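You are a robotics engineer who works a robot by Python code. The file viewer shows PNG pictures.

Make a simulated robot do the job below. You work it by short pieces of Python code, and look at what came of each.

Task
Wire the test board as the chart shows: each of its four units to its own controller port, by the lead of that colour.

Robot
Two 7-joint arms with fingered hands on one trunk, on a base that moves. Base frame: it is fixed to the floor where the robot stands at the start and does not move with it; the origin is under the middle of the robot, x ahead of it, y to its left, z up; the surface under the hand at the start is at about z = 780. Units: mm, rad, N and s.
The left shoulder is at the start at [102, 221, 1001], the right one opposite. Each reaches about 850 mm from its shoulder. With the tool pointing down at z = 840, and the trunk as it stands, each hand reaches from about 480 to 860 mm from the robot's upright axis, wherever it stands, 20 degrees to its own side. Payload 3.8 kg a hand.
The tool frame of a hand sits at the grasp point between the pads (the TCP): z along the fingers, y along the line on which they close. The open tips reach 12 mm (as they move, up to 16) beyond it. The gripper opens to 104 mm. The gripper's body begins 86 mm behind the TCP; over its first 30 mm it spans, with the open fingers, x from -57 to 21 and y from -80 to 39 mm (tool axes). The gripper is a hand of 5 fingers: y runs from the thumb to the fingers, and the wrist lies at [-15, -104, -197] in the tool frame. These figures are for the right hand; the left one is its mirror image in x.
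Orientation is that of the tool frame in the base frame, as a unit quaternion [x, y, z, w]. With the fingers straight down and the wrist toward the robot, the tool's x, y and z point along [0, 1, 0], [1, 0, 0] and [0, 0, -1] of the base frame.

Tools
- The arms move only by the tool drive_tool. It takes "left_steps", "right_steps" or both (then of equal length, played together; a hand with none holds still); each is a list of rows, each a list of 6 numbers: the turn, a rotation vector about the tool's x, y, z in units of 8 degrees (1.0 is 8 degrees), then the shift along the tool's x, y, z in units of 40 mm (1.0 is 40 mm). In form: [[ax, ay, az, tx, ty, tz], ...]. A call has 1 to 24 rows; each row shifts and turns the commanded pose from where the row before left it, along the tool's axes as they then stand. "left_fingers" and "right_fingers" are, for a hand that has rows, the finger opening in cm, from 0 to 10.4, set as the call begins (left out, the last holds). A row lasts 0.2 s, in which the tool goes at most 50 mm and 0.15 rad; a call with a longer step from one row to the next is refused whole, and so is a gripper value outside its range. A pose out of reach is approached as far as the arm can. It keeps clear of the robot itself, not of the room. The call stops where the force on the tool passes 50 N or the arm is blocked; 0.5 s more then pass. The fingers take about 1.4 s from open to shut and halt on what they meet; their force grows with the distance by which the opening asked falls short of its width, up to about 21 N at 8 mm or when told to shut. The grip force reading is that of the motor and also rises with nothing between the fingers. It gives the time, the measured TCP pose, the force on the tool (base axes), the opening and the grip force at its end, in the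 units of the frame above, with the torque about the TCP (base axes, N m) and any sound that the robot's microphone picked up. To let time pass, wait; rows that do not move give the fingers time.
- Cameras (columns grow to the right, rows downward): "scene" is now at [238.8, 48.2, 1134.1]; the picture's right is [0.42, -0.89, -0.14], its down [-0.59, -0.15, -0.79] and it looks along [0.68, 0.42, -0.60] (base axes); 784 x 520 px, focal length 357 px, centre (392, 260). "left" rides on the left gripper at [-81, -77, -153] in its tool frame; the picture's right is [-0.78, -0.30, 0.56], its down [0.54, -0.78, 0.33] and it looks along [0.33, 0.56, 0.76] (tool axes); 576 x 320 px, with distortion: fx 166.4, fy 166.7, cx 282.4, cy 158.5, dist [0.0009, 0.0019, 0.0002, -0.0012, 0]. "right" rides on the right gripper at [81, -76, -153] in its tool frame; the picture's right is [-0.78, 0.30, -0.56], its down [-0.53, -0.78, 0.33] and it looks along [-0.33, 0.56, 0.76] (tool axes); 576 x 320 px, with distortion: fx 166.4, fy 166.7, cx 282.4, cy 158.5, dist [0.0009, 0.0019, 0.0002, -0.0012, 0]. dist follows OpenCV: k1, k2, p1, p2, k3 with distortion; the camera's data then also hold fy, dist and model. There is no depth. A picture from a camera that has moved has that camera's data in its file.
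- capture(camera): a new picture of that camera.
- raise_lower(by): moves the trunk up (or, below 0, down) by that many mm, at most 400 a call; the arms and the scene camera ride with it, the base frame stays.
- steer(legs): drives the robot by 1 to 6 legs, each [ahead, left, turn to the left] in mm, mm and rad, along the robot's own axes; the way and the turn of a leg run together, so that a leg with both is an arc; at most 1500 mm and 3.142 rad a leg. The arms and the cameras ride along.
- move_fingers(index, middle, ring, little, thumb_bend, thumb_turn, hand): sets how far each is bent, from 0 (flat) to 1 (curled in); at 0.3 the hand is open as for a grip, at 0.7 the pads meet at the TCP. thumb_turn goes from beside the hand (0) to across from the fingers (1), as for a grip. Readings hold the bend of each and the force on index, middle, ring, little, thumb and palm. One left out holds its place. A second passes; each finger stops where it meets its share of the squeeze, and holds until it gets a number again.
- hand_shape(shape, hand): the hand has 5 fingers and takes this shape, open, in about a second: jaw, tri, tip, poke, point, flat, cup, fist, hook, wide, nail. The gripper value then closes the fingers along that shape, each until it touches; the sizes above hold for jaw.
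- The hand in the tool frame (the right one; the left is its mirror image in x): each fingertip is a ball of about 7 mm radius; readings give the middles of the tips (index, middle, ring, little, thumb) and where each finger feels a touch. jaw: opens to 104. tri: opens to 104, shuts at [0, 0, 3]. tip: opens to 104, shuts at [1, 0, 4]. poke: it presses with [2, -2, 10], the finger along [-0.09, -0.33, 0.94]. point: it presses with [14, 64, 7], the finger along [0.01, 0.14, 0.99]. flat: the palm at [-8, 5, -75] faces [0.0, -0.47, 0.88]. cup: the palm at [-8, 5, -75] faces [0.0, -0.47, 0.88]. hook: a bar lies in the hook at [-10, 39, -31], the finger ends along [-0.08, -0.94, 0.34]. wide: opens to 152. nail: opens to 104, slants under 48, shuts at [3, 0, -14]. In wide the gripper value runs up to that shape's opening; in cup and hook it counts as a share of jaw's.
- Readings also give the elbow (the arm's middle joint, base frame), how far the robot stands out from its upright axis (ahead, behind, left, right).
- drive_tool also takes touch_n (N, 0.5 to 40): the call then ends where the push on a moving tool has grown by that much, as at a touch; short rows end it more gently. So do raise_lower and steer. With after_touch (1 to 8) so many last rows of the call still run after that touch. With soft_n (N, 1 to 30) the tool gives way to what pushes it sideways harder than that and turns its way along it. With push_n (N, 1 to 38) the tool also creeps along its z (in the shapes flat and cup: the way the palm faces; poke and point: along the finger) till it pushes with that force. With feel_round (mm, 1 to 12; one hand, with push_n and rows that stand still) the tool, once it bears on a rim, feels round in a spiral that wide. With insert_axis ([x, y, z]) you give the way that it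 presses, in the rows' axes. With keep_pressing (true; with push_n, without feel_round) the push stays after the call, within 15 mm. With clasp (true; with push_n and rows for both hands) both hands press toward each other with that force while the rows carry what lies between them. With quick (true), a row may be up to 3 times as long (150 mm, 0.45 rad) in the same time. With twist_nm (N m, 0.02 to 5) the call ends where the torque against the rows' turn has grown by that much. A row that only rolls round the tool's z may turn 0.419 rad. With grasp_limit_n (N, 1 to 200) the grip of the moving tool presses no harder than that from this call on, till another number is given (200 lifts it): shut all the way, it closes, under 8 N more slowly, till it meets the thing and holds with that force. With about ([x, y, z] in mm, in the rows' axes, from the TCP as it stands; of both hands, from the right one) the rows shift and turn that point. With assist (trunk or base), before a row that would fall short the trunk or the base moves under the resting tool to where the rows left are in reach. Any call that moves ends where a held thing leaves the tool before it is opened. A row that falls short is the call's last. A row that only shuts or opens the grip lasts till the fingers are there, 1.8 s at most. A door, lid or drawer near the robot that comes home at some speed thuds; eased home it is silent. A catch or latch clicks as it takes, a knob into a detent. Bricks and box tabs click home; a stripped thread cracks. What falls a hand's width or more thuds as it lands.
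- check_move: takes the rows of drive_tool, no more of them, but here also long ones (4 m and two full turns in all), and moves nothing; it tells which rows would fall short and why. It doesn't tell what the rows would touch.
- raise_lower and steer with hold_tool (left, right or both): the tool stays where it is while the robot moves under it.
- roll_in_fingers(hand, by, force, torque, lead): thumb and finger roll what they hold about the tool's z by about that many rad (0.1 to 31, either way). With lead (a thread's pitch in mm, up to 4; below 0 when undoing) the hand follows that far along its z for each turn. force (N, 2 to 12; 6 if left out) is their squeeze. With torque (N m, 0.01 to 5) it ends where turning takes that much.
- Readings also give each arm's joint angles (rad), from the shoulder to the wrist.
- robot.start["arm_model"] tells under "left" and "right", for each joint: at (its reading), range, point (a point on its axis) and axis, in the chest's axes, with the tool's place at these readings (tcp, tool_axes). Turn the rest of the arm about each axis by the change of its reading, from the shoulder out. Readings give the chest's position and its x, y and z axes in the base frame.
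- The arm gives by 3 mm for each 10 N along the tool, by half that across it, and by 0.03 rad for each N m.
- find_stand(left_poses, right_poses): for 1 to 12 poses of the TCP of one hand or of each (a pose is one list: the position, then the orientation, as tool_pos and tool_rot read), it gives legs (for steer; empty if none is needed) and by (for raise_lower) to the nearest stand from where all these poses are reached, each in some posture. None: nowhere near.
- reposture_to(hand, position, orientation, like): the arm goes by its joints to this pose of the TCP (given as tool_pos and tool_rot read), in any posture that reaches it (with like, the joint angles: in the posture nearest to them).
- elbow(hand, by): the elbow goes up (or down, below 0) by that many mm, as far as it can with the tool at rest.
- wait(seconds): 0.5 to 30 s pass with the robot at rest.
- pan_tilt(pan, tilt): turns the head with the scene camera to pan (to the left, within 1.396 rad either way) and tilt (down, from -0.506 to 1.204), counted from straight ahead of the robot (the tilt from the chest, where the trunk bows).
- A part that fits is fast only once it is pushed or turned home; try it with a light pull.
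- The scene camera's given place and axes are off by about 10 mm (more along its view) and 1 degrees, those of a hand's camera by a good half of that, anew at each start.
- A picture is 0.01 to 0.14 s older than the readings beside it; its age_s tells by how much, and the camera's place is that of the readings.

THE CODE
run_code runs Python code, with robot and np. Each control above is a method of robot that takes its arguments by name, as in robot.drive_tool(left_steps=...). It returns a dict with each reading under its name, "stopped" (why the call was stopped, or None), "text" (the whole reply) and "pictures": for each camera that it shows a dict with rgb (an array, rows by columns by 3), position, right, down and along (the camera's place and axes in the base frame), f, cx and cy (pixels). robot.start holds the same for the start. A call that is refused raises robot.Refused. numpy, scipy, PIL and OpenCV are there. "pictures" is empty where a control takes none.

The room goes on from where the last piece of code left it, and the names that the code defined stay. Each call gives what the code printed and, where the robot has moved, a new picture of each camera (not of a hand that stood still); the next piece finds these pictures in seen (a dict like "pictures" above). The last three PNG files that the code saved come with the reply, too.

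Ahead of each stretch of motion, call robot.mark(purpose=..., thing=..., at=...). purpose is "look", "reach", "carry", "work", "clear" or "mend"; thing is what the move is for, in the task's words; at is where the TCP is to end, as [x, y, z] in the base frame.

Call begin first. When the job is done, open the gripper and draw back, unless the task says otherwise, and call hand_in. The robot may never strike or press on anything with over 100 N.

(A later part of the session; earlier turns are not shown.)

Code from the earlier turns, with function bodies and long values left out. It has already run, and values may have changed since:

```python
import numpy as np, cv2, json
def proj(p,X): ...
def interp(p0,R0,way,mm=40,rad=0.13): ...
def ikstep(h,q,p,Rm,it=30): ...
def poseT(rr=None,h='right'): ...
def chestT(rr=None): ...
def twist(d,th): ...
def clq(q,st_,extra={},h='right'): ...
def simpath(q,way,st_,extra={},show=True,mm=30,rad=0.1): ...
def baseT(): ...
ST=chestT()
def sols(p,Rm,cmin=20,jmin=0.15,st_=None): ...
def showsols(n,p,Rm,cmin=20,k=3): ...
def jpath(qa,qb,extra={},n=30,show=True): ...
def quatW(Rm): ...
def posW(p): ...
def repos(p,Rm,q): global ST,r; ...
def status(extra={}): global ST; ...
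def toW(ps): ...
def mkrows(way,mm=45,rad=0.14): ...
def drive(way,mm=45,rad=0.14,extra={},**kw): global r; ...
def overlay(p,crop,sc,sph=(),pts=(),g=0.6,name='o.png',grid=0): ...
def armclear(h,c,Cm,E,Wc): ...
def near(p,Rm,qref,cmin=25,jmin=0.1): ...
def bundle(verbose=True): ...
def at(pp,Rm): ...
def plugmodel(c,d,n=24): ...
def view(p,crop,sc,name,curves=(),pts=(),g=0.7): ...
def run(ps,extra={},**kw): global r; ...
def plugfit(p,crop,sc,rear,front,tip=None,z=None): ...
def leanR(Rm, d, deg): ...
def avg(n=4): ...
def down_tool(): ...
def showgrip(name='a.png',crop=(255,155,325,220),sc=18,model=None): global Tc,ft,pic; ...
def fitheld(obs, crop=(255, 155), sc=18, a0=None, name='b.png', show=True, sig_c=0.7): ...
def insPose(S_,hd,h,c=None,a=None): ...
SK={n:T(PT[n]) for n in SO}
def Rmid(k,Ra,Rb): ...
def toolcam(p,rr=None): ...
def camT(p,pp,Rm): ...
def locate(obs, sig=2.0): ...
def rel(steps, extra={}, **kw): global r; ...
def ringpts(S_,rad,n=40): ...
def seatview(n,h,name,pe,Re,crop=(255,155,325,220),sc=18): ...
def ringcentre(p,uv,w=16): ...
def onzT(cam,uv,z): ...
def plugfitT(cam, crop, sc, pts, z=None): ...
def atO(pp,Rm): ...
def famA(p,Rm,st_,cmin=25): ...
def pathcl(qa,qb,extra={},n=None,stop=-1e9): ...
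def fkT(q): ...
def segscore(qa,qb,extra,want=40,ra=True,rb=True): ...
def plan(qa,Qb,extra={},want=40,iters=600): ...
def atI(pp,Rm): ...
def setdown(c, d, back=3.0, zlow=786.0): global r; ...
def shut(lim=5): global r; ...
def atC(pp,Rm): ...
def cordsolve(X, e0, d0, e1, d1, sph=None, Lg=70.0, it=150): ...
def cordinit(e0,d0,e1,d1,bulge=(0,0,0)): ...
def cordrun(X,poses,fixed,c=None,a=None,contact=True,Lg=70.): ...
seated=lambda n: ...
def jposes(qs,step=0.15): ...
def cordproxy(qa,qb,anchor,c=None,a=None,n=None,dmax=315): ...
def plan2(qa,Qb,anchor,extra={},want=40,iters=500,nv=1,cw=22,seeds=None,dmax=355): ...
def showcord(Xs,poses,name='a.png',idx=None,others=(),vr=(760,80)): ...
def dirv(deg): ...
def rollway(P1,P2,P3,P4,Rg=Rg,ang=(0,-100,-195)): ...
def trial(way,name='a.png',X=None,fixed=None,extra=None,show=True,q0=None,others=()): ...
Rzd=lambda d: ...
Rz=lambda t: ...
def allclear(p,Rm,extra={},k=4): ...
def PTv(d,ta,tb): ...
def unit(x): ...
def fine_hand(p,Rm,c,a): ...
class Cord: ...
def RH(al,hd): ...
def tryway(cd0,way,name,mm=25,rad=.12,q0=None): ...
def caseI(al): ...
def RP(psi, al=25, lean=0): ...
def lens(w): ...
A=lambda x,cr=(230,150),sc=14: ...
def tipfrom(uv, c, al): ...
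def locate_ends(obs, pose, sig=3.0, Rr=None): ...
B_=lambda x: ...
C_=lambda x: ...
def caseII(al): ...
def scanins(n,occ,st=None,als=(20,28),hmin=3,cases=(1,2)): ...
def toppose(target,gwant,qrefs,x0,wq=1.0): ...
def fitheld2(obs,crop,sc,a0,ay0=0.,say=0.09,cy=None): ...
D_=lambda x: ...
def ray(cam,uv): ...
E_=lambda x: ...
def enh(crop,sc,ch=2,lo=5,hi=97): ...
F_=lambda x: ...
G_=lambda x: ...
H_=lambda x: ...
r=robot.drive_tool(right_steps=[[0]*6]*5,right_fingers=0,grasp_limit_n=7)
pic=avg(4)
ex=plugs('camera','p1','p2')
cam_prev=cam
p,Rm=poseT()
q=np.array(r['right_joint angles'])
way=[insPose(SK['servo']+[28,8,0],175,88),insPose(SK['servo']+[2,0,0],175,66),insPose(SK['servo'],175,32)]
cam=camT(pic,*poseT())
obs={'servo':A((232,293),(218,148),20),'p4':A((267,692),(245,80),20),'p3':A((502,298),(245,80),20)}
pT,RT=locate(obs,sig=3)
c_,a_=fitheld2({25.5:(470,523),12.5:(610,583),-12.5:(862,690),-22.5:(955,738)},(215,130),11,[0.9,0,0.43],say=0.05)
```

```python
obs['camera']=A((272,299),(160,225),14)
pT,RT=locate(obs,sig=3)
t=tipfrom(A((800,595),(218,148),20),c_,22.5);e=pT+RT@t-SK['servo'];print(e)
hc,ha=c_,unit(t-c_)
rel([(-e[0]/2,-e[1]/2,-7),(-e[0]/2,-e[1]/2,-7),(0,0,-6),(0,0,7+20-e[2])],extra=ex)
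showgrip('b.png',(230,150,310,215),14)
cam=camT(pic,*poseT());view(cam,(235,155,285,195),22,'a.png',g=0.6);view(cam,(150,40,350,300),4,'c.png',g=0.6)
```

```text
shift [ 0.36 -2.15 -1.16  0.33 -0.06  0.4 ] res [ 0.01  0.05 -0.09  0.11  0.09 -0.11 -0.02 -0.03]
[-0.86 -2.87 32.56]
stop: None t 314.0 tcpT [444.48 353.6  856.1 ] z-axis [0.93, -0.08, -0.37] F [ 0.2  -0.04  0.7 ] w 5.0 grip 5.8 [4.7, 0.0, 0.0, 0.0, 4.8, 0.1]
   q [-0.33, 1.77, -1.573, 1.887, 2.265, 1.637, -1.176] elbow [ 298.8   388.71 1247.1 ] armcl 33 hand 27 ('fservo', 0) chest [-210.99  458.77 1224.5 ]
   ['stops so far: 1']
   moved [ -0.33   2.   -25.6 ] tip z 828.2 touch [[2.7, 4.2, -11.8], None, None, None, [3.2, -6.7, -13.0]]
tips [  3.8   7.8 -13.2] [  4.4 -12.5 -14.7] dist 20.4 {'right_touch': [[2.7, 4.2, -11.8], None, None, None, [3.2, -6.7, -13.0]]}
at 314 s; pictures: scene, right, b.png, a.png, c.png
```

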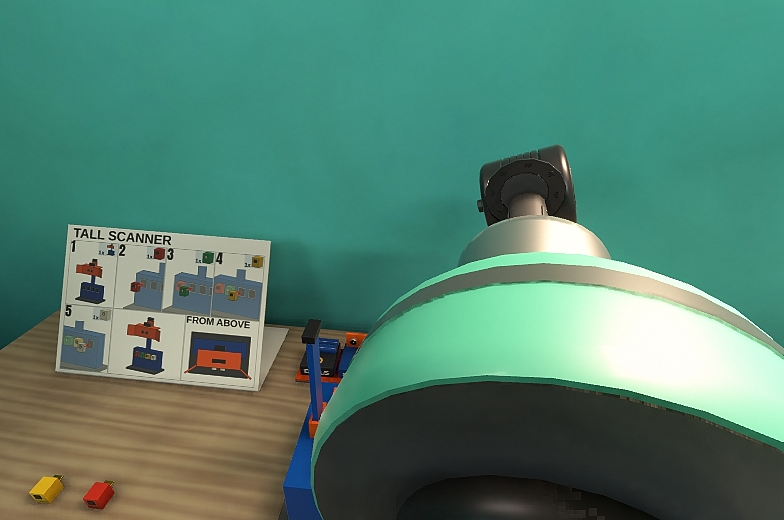

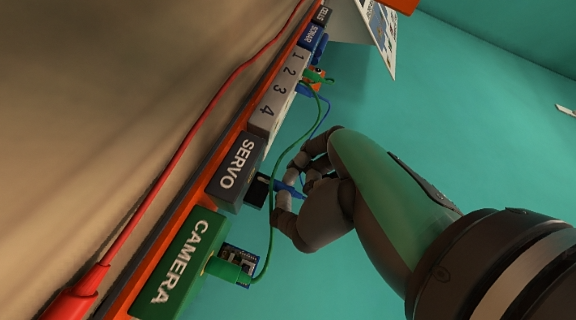

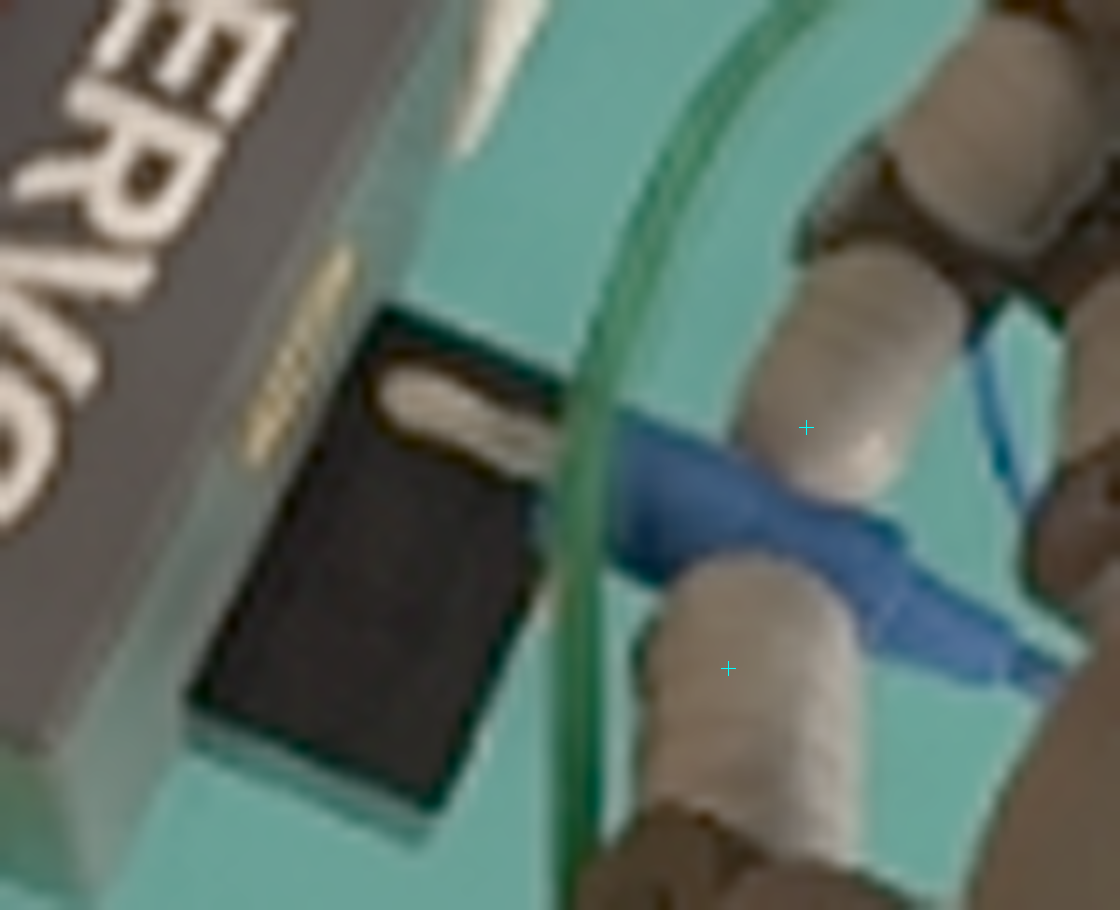

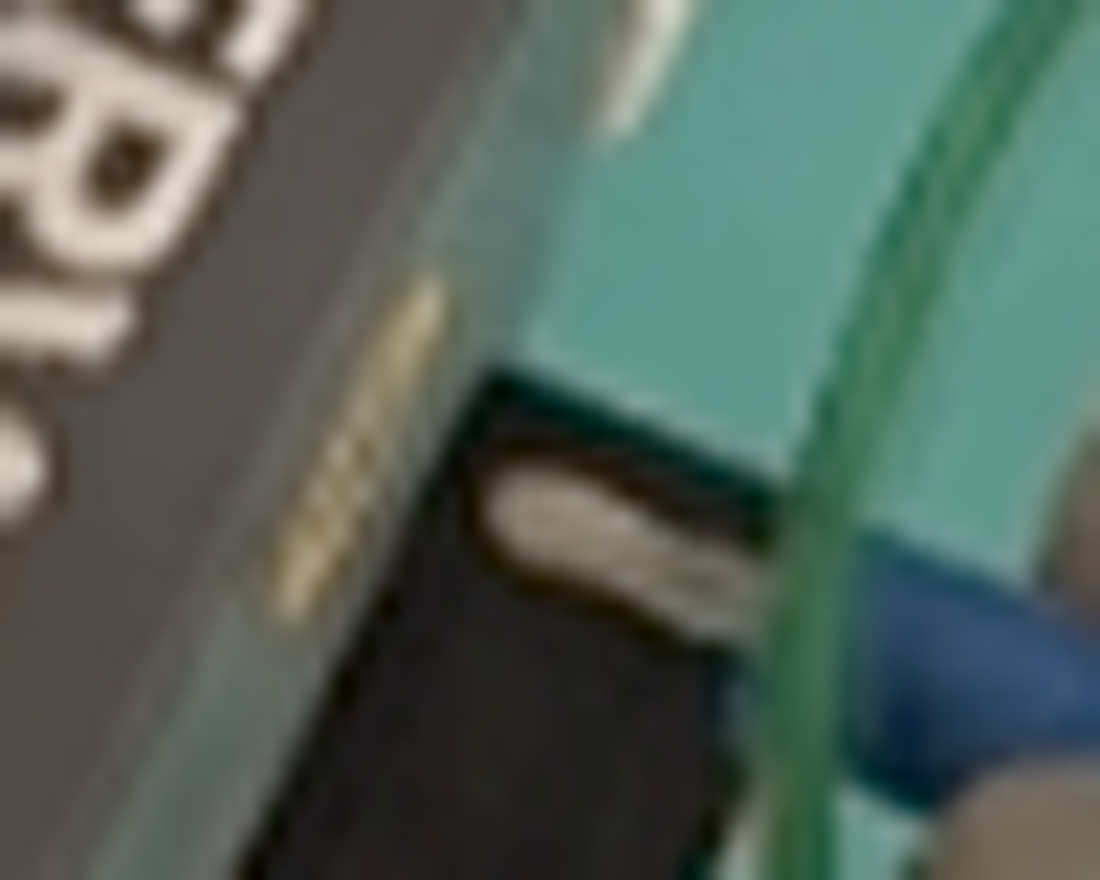

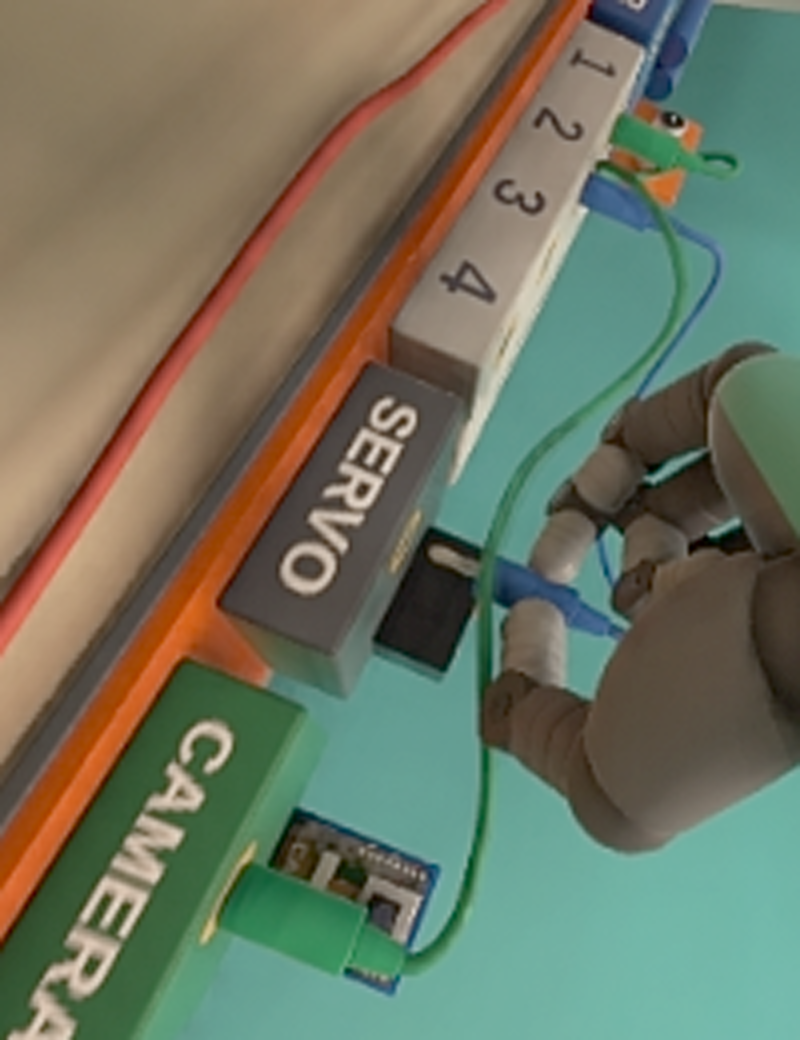

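```python
for uv in [(415,50),(380,110),(330,165),(290,222),(255,285),(215,355),(170,420),(110,478),(40,525),(0,545)]:
    print(uv,[onzT(cam_prev,np.array(uv)/2,z).round(0).tolist() for z in (860,871,880)])
# width of the green cord along its length now
img=pic['rgb'].astype(float)
for y in range(120,280,8):
    row=img[y];gch=row[:,1]-0.5*(row[:,0]+row[:,2])
    print(y,np.round(row[262:280,2]).astype(int).tolist()) if 160<=y<=256 else None
```

```text
(415, 50) [[419.0, 452.0, 860.0], [411.0, 436.0, 871.0], [404.0, 424.0, 880.0]]
(380, 110) [[428.0, 424.0, 860.0], [419.0, 412.0, 871.0], [411.0, 402.0, 880.0]]
(330, 165) [[432.0, 395.0, 860.0], [422.0, 386.0, 871.0], [414.0, 380.0, 880.0]]
(290, 222) [[437.0, 373.0, 860.0], [427.0, 367.0, 871.0], [418.0, 362.0, 880.0]]
(255, 285) [[445.0, 353.0, 860.0], [433.0, 350.0, 871.0], [424.0, 347.0, 880.0]]
(215, 355) [[452.0, 333.0, 860.0], [440.0, 332.0, 871.0], [430.0, 331.0, 880.0]]
(170, 420) [[457.0, 315.0, 860.0], [444.0, 316.0, 871.0], [433.0, 317.0, 880.0]]
(110, 478) [[456.0, 300.0, 860.0], [443.0, 303.0, 871.0], [433.0, 305.0, 880.0]]
(40, 525) [[451.0, 290.0, 860.0], [439.0, 294.0, 871.0], [429.0, 298.0, 880.0]]
(0, 545) [[448.0, 287.0, 860.0], [436.0, 291.0, 871.0], [427.0, 295.0, 880.0]]
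160 [94, 129, 86, 92, 98, 99, 100, 100, 100, 100, 100, 100, 99, 99, 98, 66, 55, 53]
168 [92, 94, 94, 96, 96, 96, 96, 97, 96, 96, 98, 86, 53, 51, 40, 55, 82, 90]
176 [2, 3, 7, 8, 8, 11, 25, 46, 72, 39, 39, 39, 57, 77, 82, 96, 96, 96]
184 [6, 6, 2, 1, 4, 4, 19, 32, 23, 32, 40, 36, 44, 46, 48, 54, 61, 66]
192 [9, 9, 7, 8, 5, 1, 36, 48, 20, 22, 29, 81, 94, 98, 73, 38, 36, 44]
200 [8, 5, 19, 75, 94, 92, 86, 48, 22, 20, 20, 72, 88, 47, 22, 34, 36, 37]
208 [99, 98, 98, 98, 99, 99, 95, 46, 14, 11, 16, 88, 65, 10, 7, 7, 8, 7]
216 [101, 101, 101, 101, 101, 101, 101, 54, 9, 12, 10, 7, 6, 11, 6, 2, 11, 17]
224 [102, 102, 102, 101, 101, 101, 103, 81, 20, 10, 11, 11, 11, 11, 12, 15, 24, 22]
232 [103, 103, 103, 103, 103, 102, 102, 98, 38, 12, 44, 77, 90, 100, 104, 103, 104, 105]
240 [105, 105, 106, 105, 106, 103, 104, 75, 29, 20, 68, 92, 98, 104, 106, 106, 106, 106]
248 [106, 106, 107, 107, 106, 108, 74, 17, 23, 60, 86, 105, 108, 110, 110, 110, 110, 110]
256 [110, 110, 110, 113, 98, 10, 21, 54, 92, 102, 110, 113, 112, 112, 111, 112, 112, 112]
at 314 s; pictures: none, as the robot has not moved
```

```python
pT,RT=locate({'servo':A((362,452),(235,155),22),'camera':A((228,893),(150,40),4)},sig=3)
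t=tipfrom(A((482,503),(235,155),22),hc,22.5);e=pT+RT@t-SK['servo'];print(e)
robot.mark(purpose='work',thing='blue lead plug into SERVO',at=posW(poseT()[0]+[0,0,-20]))
rel([(-e[0]/2,-e[1]/2,-2)]*2+[(0,0,-1)]*9,extra=ex,touch_n=2.5)
showgrip('b.png',(230,150,310,215),14)
cam=camT(pic,*poseT());view(cam,(245,160,295,200),22,'a.png',g=0.6)
```

```text
shift [ 0.65 -0.9  -1.08 -0.68 -0.07  0.11] res [-0.08 -0.01  0.05  0.01]
[-0.78 -0.18  6.11]
stop: stopped in row 9 (right hand): the force on the tool changed by as much as was asked; the commanded pose now lies on the row's line, as far along as the tool got t 316.7 tcpT [446.25 353.76 849.  ] z-axis [0.93, -0.08, -0.37] F [-0.1   0.02  0.9 ] w 4.3 grip 7.8 [7.6, 0.1, 0.0, 0.0, 7.1, 0.0]
   q [-0.326, 1.745, -1.567, 1.864, 2.267, 1.63, -1.182] elbow [ 299.51  388.16 1243.5 ] armcl 32 hand 22 ('board', 0) chest [-212.93  458.23 1224.6 ]
   ['stops so far: 1', "stopped in row 9 (right hand): the force on the tool changed by as much as was asked; the commanded pose now lies on the row's line, as far along as the tool got"]
   moved [ 1.76  0.17 -7.1 ] tip z 821.1 touch [[3.1, 3.7, -11.2], None, None, None, [1.7, -7.0, -11.9]]
tips [  3.8   7.8 -13.2] [  2.9 -12.4 -15.3] dist 20.3 {'right_touch': [[3.1, 3.7, -11.2], None, None, None, [1.7, -7.0, -11.9]]}
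at 317 s; pictures: scene, right, b.png, a.png
```

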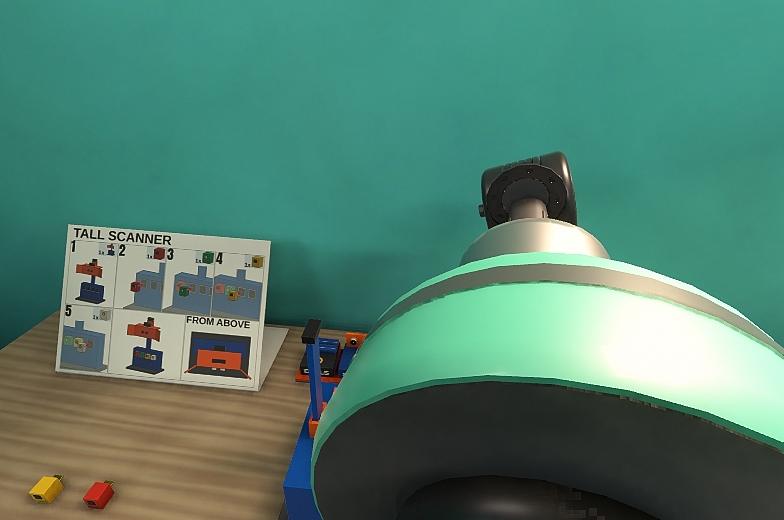

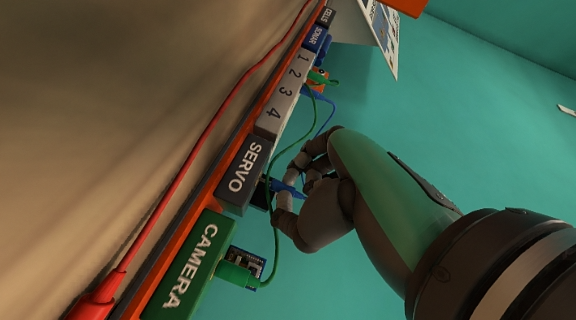

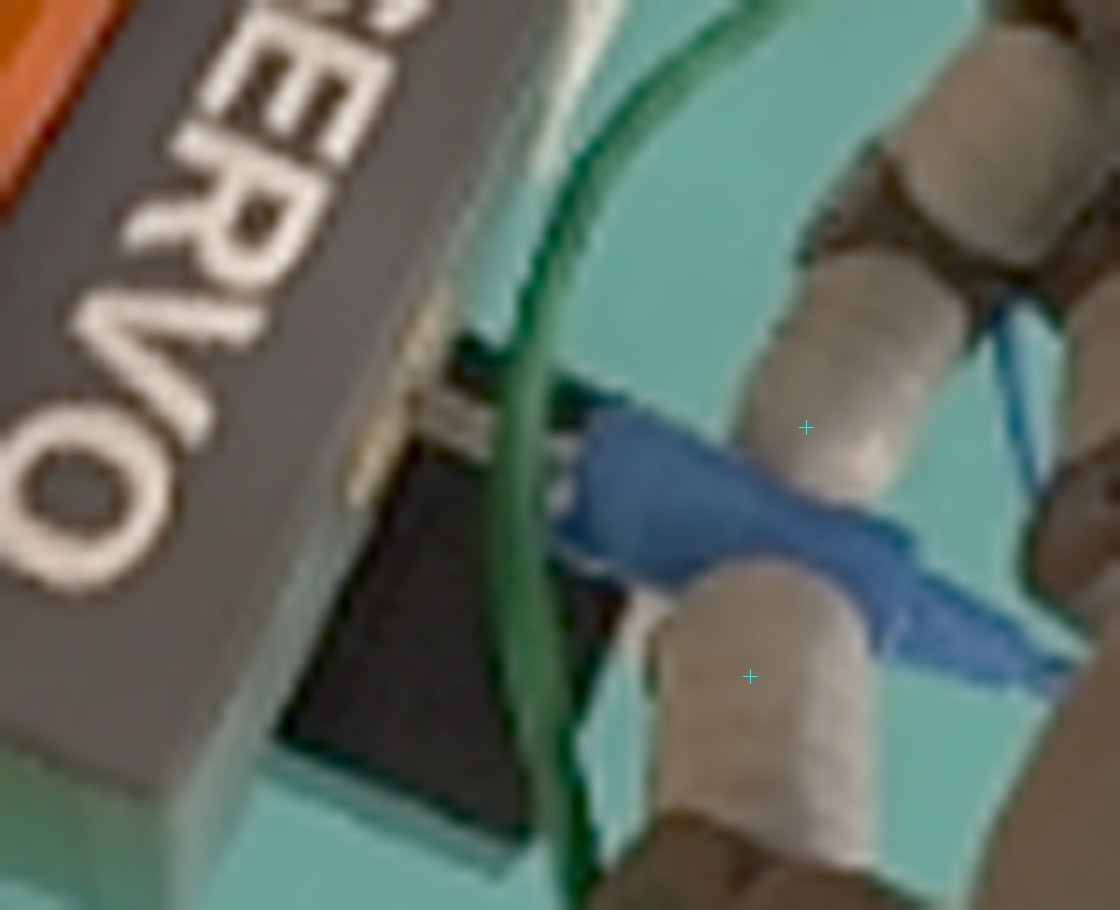

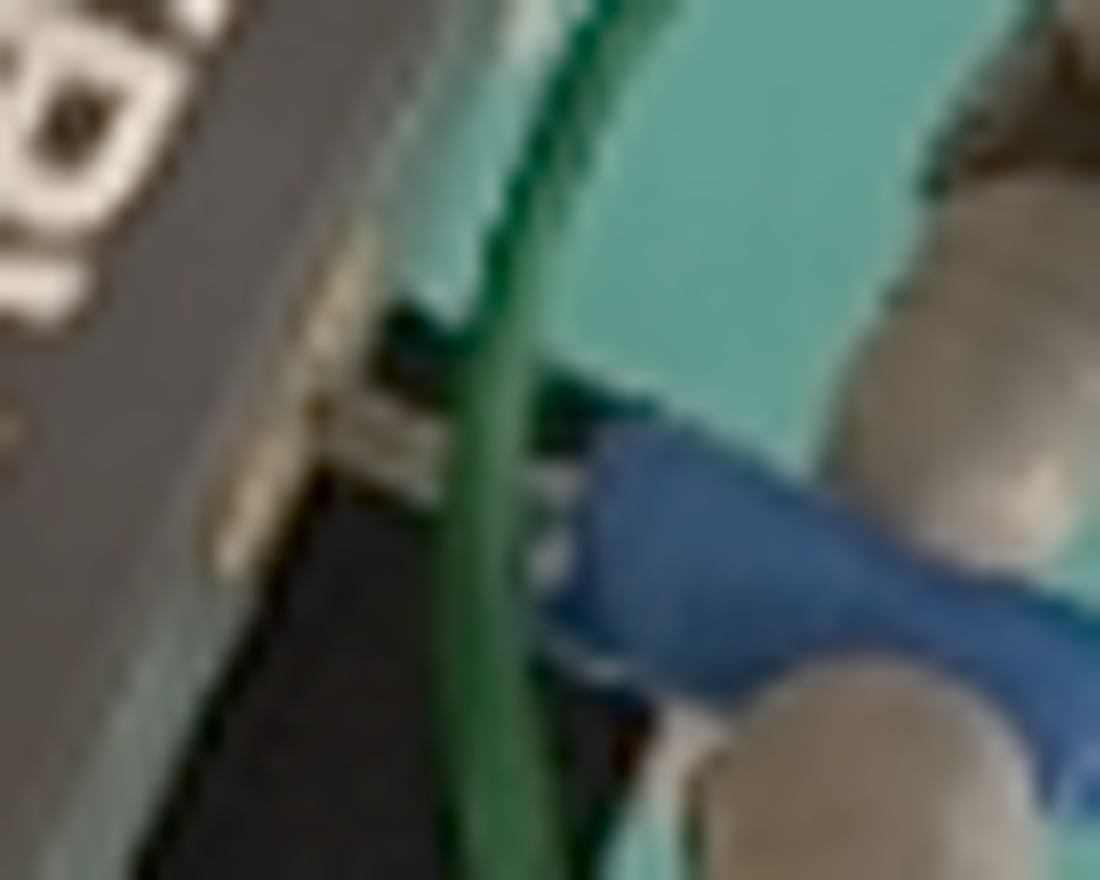

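```python
los=unit((SK['servo']-cam['position'])*[1,1,0]);perp=np.array([-los[1],los[0],0])
pT,RT=locate({'servo':A((298,403),(245,160),22)},sig=3)
t=tipfrom(A((312,420),(245,160),22),hc,22.5);e=pT+RT@t-SK['servo'];print(e,e@los,e@perp)
sh=-2.8*los+0.4*perp
rel([(0,0,2.5),tuple(sh)]+[(0,0,-1)]*8,extra=ex,touch_n=2.5)
showgrip('b.png',(230,150,310,215),14)
cam=camT(pic,*poseT());view(cam,(245,160,295,200),22,'a.png',g=0.6)
```

```text
shift [ 0.23 -0.99 -1.79 -0.04 -0.06  0.03] res [-0.03  0.  ]
[ 0.7  -0.22  0.88] 0.5962038534070649 -0.43144984818521004
stop: stopped in row 10 (right hand): the force on the tool changed by as much as was asked; the commanded pose now lies on the row's line, as far along as the tool got t 319.4 tcpT [442.68 353.74 845.1 ] z-axis [0.93, -0.08, -0.37] F [ 0.91  1.55 -0.3 ] w 3.6 grip 9.6 [10.2, 0.0, 0.0, 0.0, 9.3, 0.0]
   q [-0.326, 1.733, -1.566, 1.859, 2.267, 1.634, -1.189] elbow [ 297.34  386.96 1237.2 ] armcl 31 hand 18 ('board', 0) chest [-212.81  458.3  1224.6 ]
   ['stops so far: 1', "stopped in row 10 (right hand): the force on the tool changed by as much as was asked; the commanded pose now lies on the row's line, as far along as the tool got"]
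   moved [-3.57 -0.02 -3.9 ] tip z 817.2 touch [[2.9, 3.5, -10.6], None, None, None, [2.7, -6.8, -11.3]]
tips [  3.8   7.8 -13.2] [  2.9 -12.4 -15.3] dist 20.3 {'right_touch': [[2.9, 3.5, -10.6], None, None, None, [2.7, -6.8, -11.3]]}
at 319 s; pictures: scene, right, b.png, a.png
```

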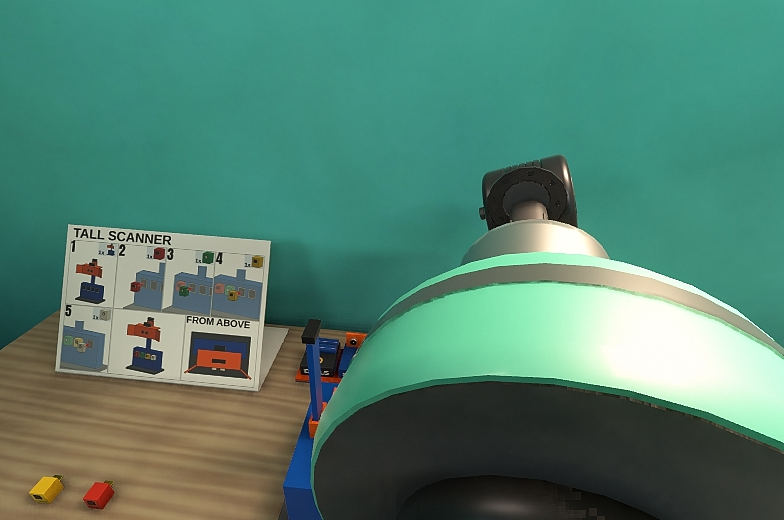

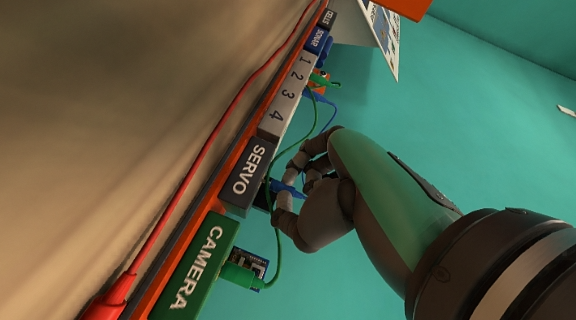

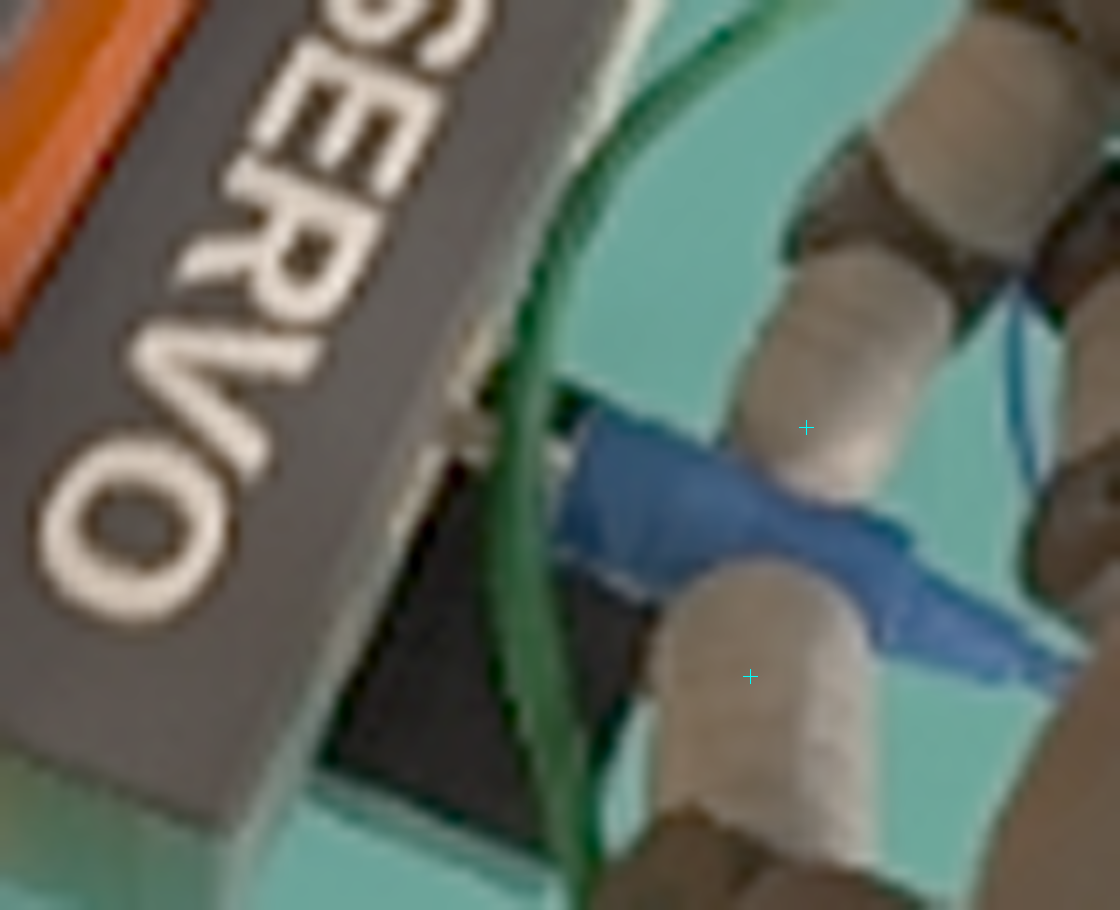

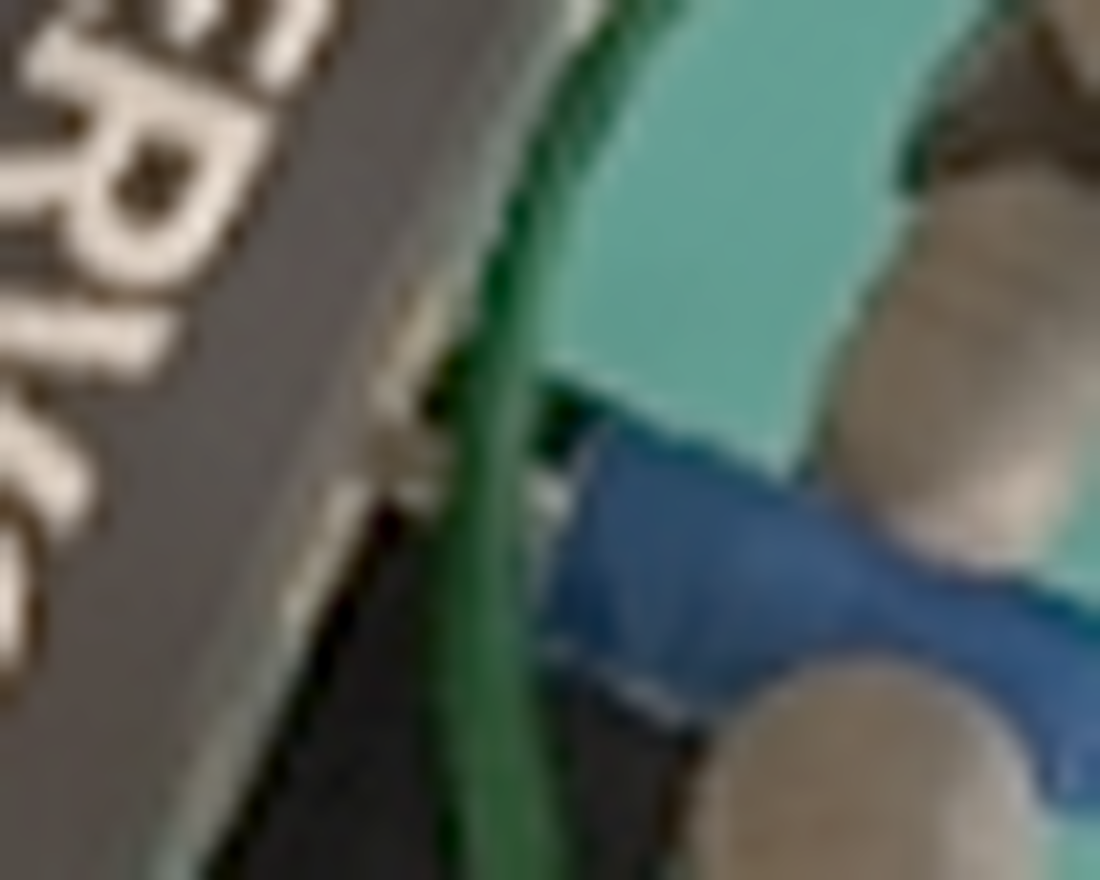

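```python
rel([(0.6,0.5,-1)]*2+[(0,0,-1)]*3,extra=ex,touch_n=5)
showgrip('b.png',(230,150,310,215),14)
cam=camT(pic,*poseT());view(cam,(150,40,350,300),4,'a.png',g=0.6)
```

```text
stop: stopped in row 5 (right hand): the force on the tool changed by as much as was asked; the commanded pose now lies on the row's line, as far along as the tool got t 320.9 tcpT [445.67 355.   842.8 ] z-axis [0.93, -0.08, -0.37] F [0.77 1.89 1.8 ] w 3.1 grip 12.8 [15.8, 0.1, 0.1, 0.1, 12.2, 0.0]
   q [-0.323, 1.728, -1.562, 1.85, 2.269, 1.628, -1.187] elbow [ 296.64  385.97 1236.3 ] armcl 33 hand 16 ('board', 0) chest [-211.06  460.   1223.6 ]
   ['stops so far: 1', "stopped in row 5 (right hand): the force on the tool changed by as much as was asked; the commanded pose now lies on the row's line, as far along as the tool got"]
   moved [ 2.99  1.25 -2.3 ] tip z 814.8 touch [[11.0, 3.0, -6.7], None, None, None, [5.2, -6.4, -9.9]]
tips [  9.    8.5 -12.6] [  1.8 -12.6 -14.1] dist 22.3 {'right_touch': [[11.0, 3.0, -6.7], None, None, None, [5.2, -6.4, -9.9]]}
at 321 s; pictures: scene, b.png, a.png
```

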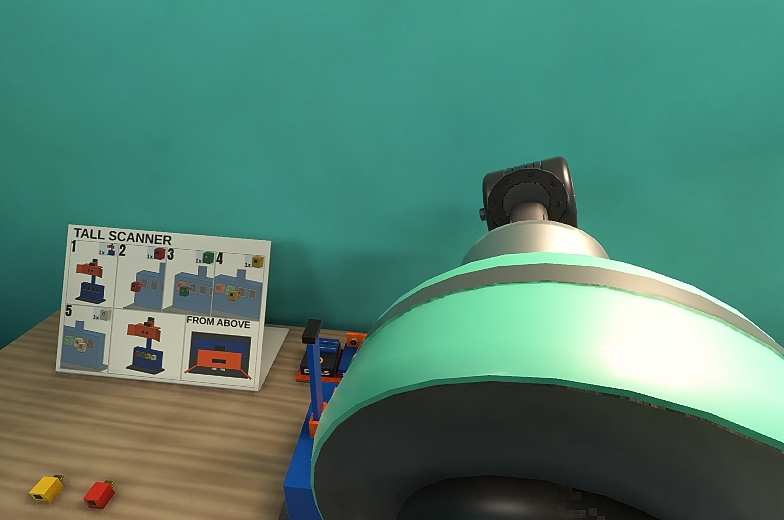

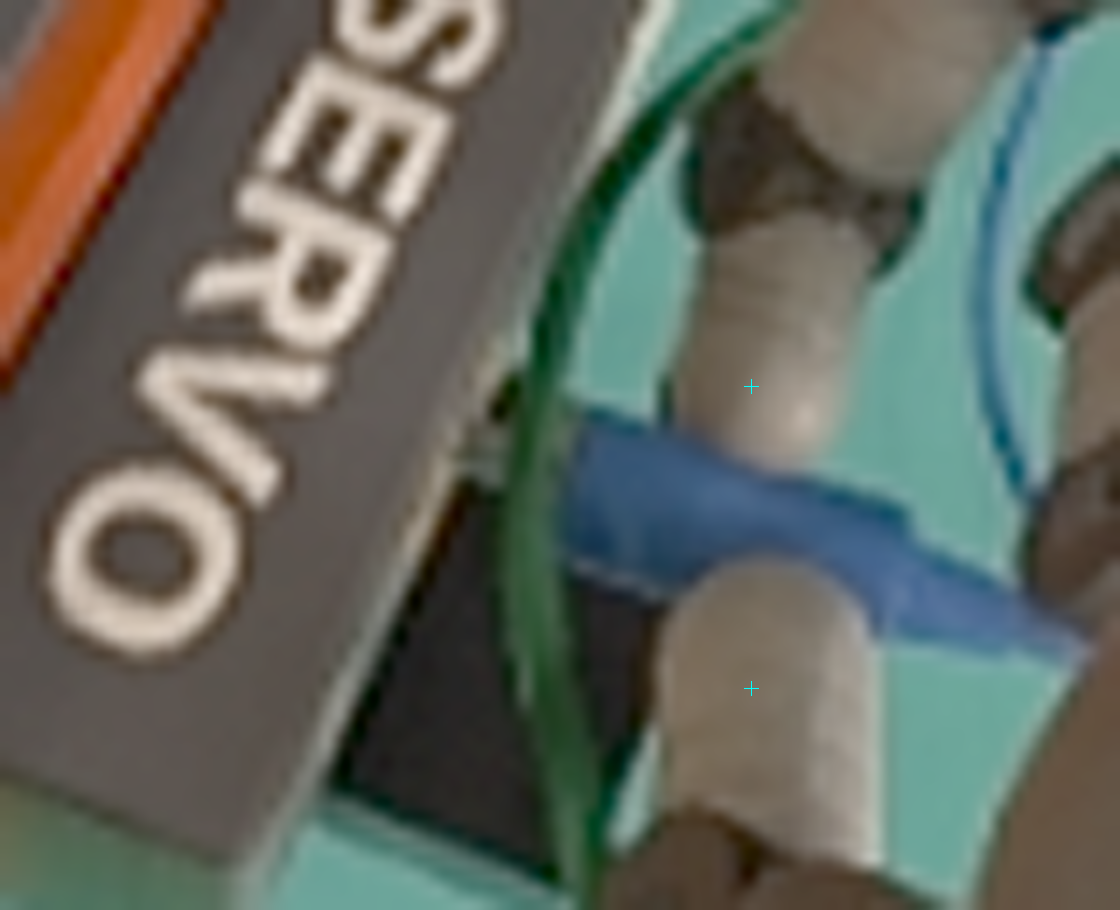

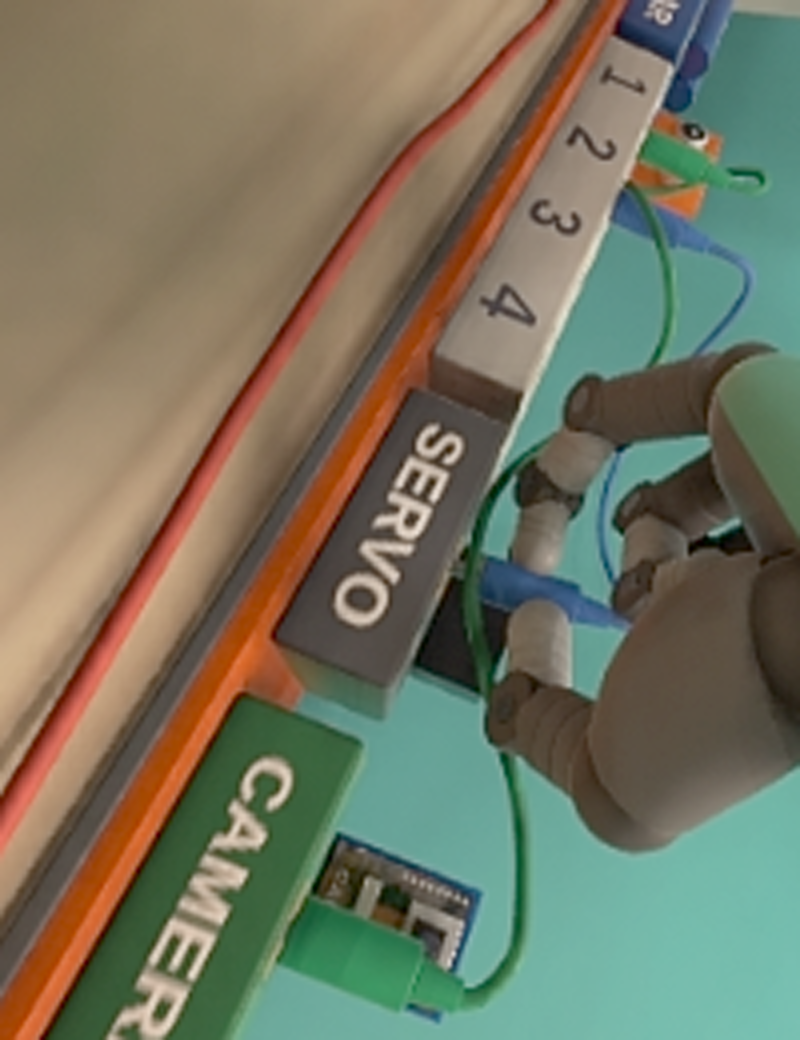

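```python
rel([(0,0,0.5),(0,0,0),(0,0,0),(0,-0.5,4),(0,-0.5,5),(0,0,4)],extra=ex,right_fingers=2.0)
pic=avg(4);cam=camT(pic,*poseT());p,Rm=poseT()
ft=np.array(r['right_fingertips']);print(ft, p+Rm@ft[0],p+Rm@ft[4],p+Rm@(ft[0]+ft[4])/2)
view(cam,(230,145,310,215),14,'a.png',g=0.5)
view(cam,(230,145,310,215),14,'b.png',plugmodel(np.r_[SK['servo'][:2],820+12.5+8],[0,0,-1.]),pts=[SK['servo'],p+Rm@ft[0],p+Rm@ft[4]],g=0.5)
view(cam,(150,40,350,300),4,'c.png',g=0.6)
```

```text
stop: None t 323.6 tcpT [445.27 353.44 857.3 ] z-axis [0.93, -0.08, -0.37] F [ 0.43  0.63 -0.4 ] w 19.8 grip 0.1 [0.0, 0.0, 0.0, 0.0, 0.0, 0.0]
   q [-0.332, 1.772, -1.574, 1.888, 2.265, 1.639, -1.175] elbow [ 301.95  390.24 1248.9 ] armcl 32 hand 28 ('fservo', 0) chest [-212.07  459.49 1223.3 ]
   ['stops so far: 1']
   moved [-0.4  -1.55 14.5 ] tip z 829.4 touch None
[[  2.7  17.2 -13.3]
 [ -9.3  -4.6 -46.9]
 [-25.3  -6.3 -55.8]
 [-36.6  -8.8 -61.5]
 [  2.2 -18.  -14.7]] [433.34 371.72 859.29] [429.38 336.75 861.05] [431.36 354.24 860.17]
at 324 s; pictures: scene, right, a.png, b.png, c.png
```

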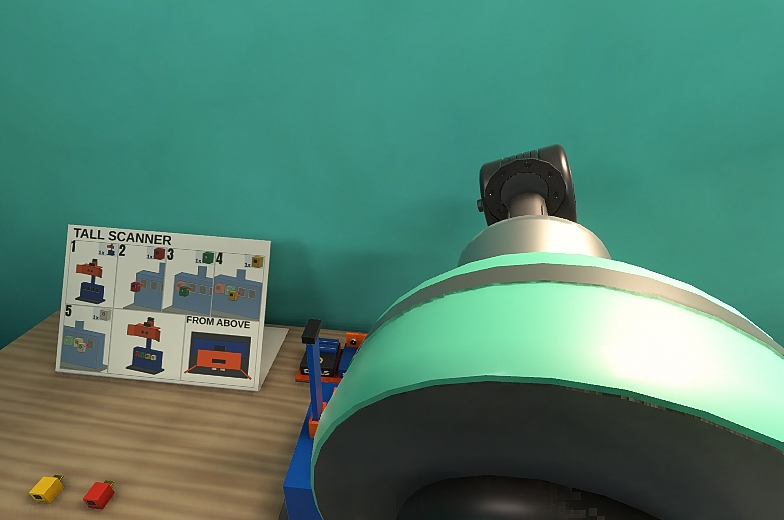

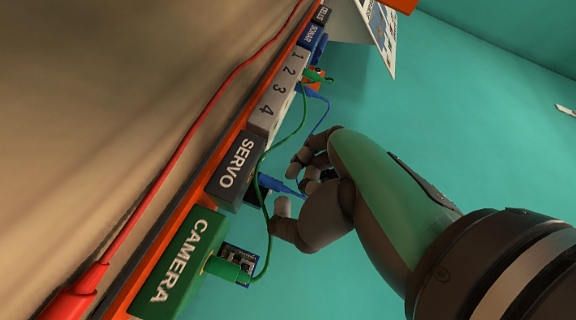

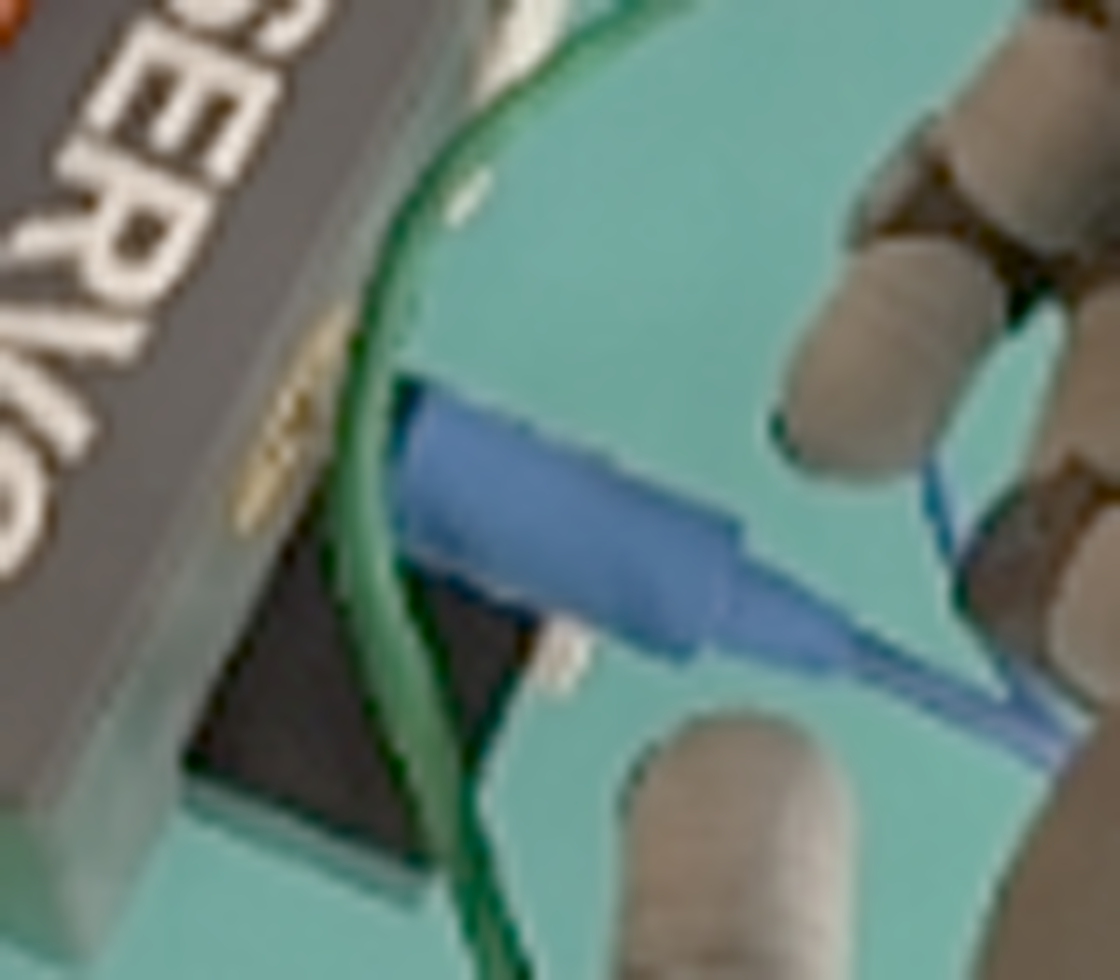

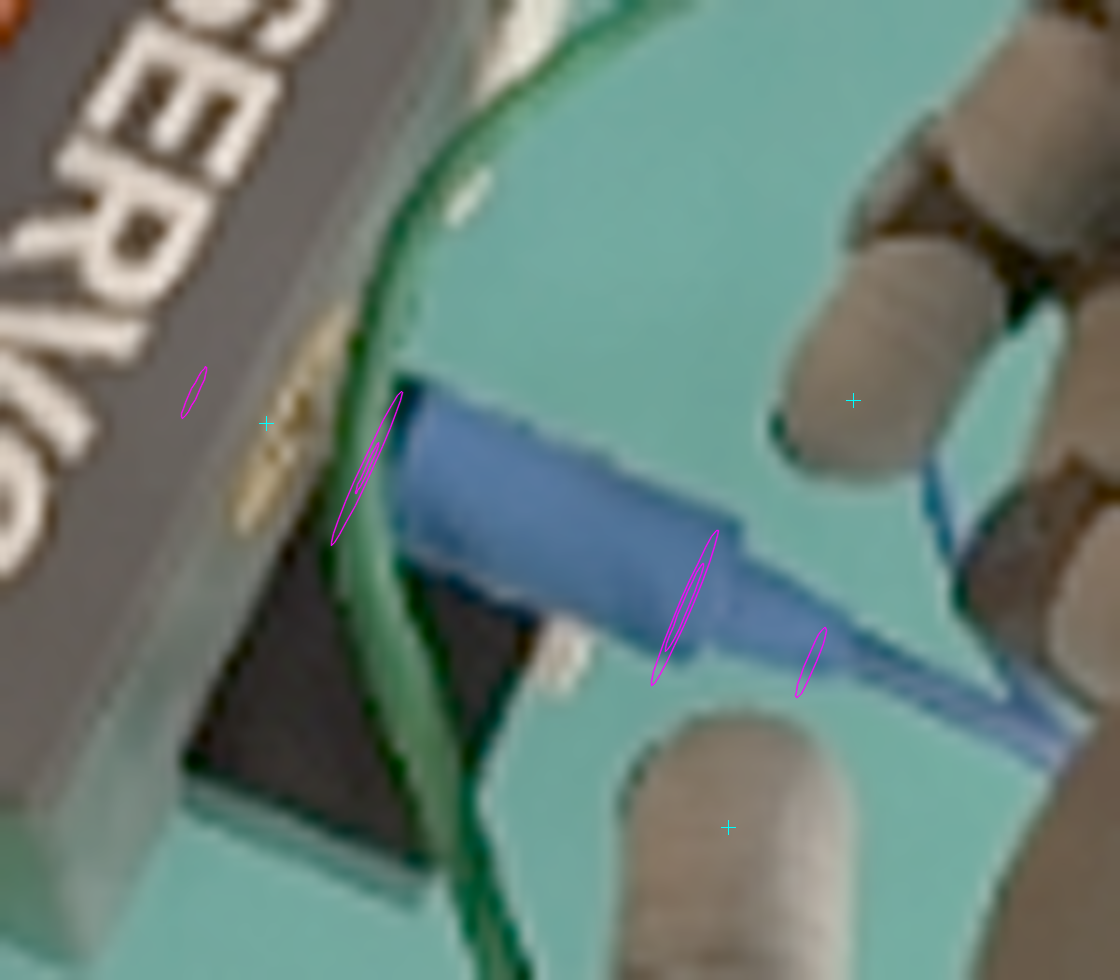

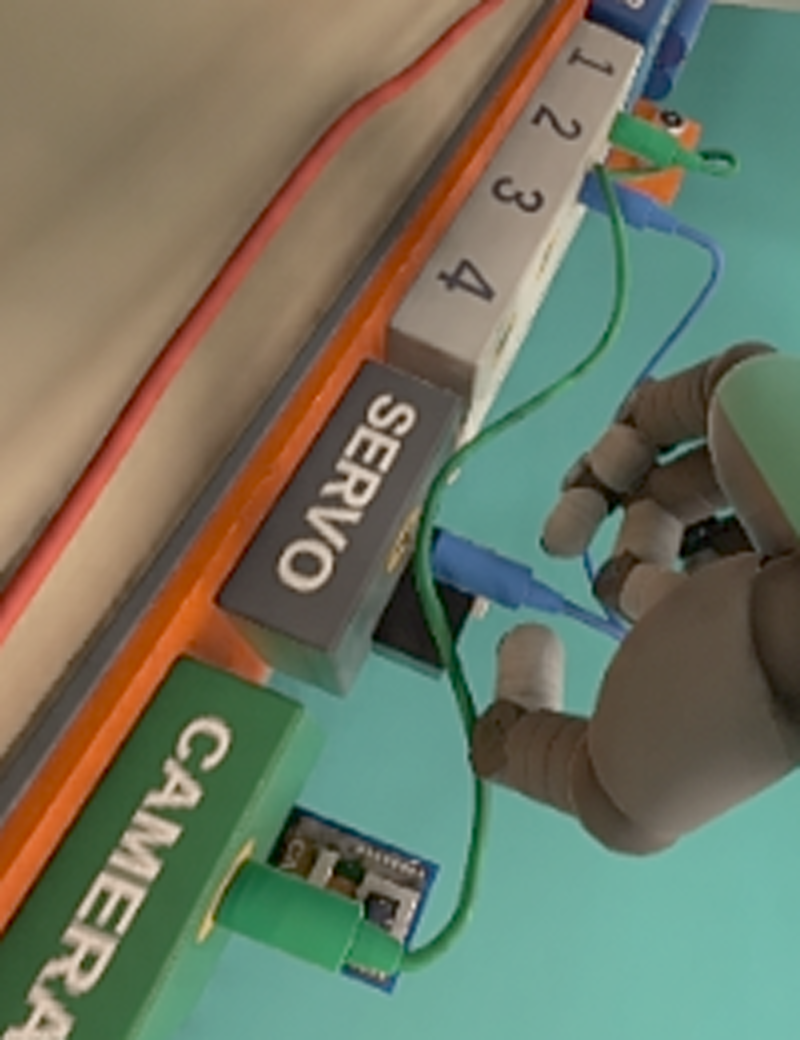

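```python
cam_b=cam
p,Rm=poseT()
print(allclear(p+[-1,-1.5,-28],Rm,ex))
robot.mark(purpose='mend',thing='green cord under the blue plug at SERVO',at=posW(p+[-12,-1.5,-26]))
rel([(-0.5,-1,-6),(-0.5,-0.5,-6),(0,0,-5),(0,0,-4)]+[(0,0,-1.5)]*4,extra=ex,touch_n=1.8)
pic=avg(4);cam=camT(pic,*poseT());p,Rm=poseT()
ft=np.array(r['right_fingertips']);print(p+Rm@ft[0],p+Rm@ft[4])
view(cam,(240,145,320,225),13,'a.png',g=0.5)
view(cam,(150,40,350,300),4,'c.png',g=0.6)
```

```text
[(2.5, 'board', 0), (4.2, 'cbase', 17), (7.0, 'table', 17), (28.6, 'fservo', 0)]
stop: None t 325.8 tcpT [444.2  351.61 830.6 ] z-axis [0.93, -0.08, -0.37] F [-0.53  0.41  0.5 ] w 19.1 grip 0.1 [0.0, 0.0, 0.1, 0.0, 0.1, 0.0]
   q [-0.321, 1.684, -1.56, 1.806, 2.269, 1.625, -1.194] elbow [ 299.42  380.85 1223.9 ] armcl 33 hand 3 ('board', 0) chest [-212.17  459.5  1223.3 ]
   ['stops so far: 1']
   moved [ -1.07  -1.83 -26.7 ] tip z 802.7 touch None
[432.27 369.89 832.59] [428.32 334.92 834.35]
at 326 s; pictures: scene, right, a.png, c.png
```

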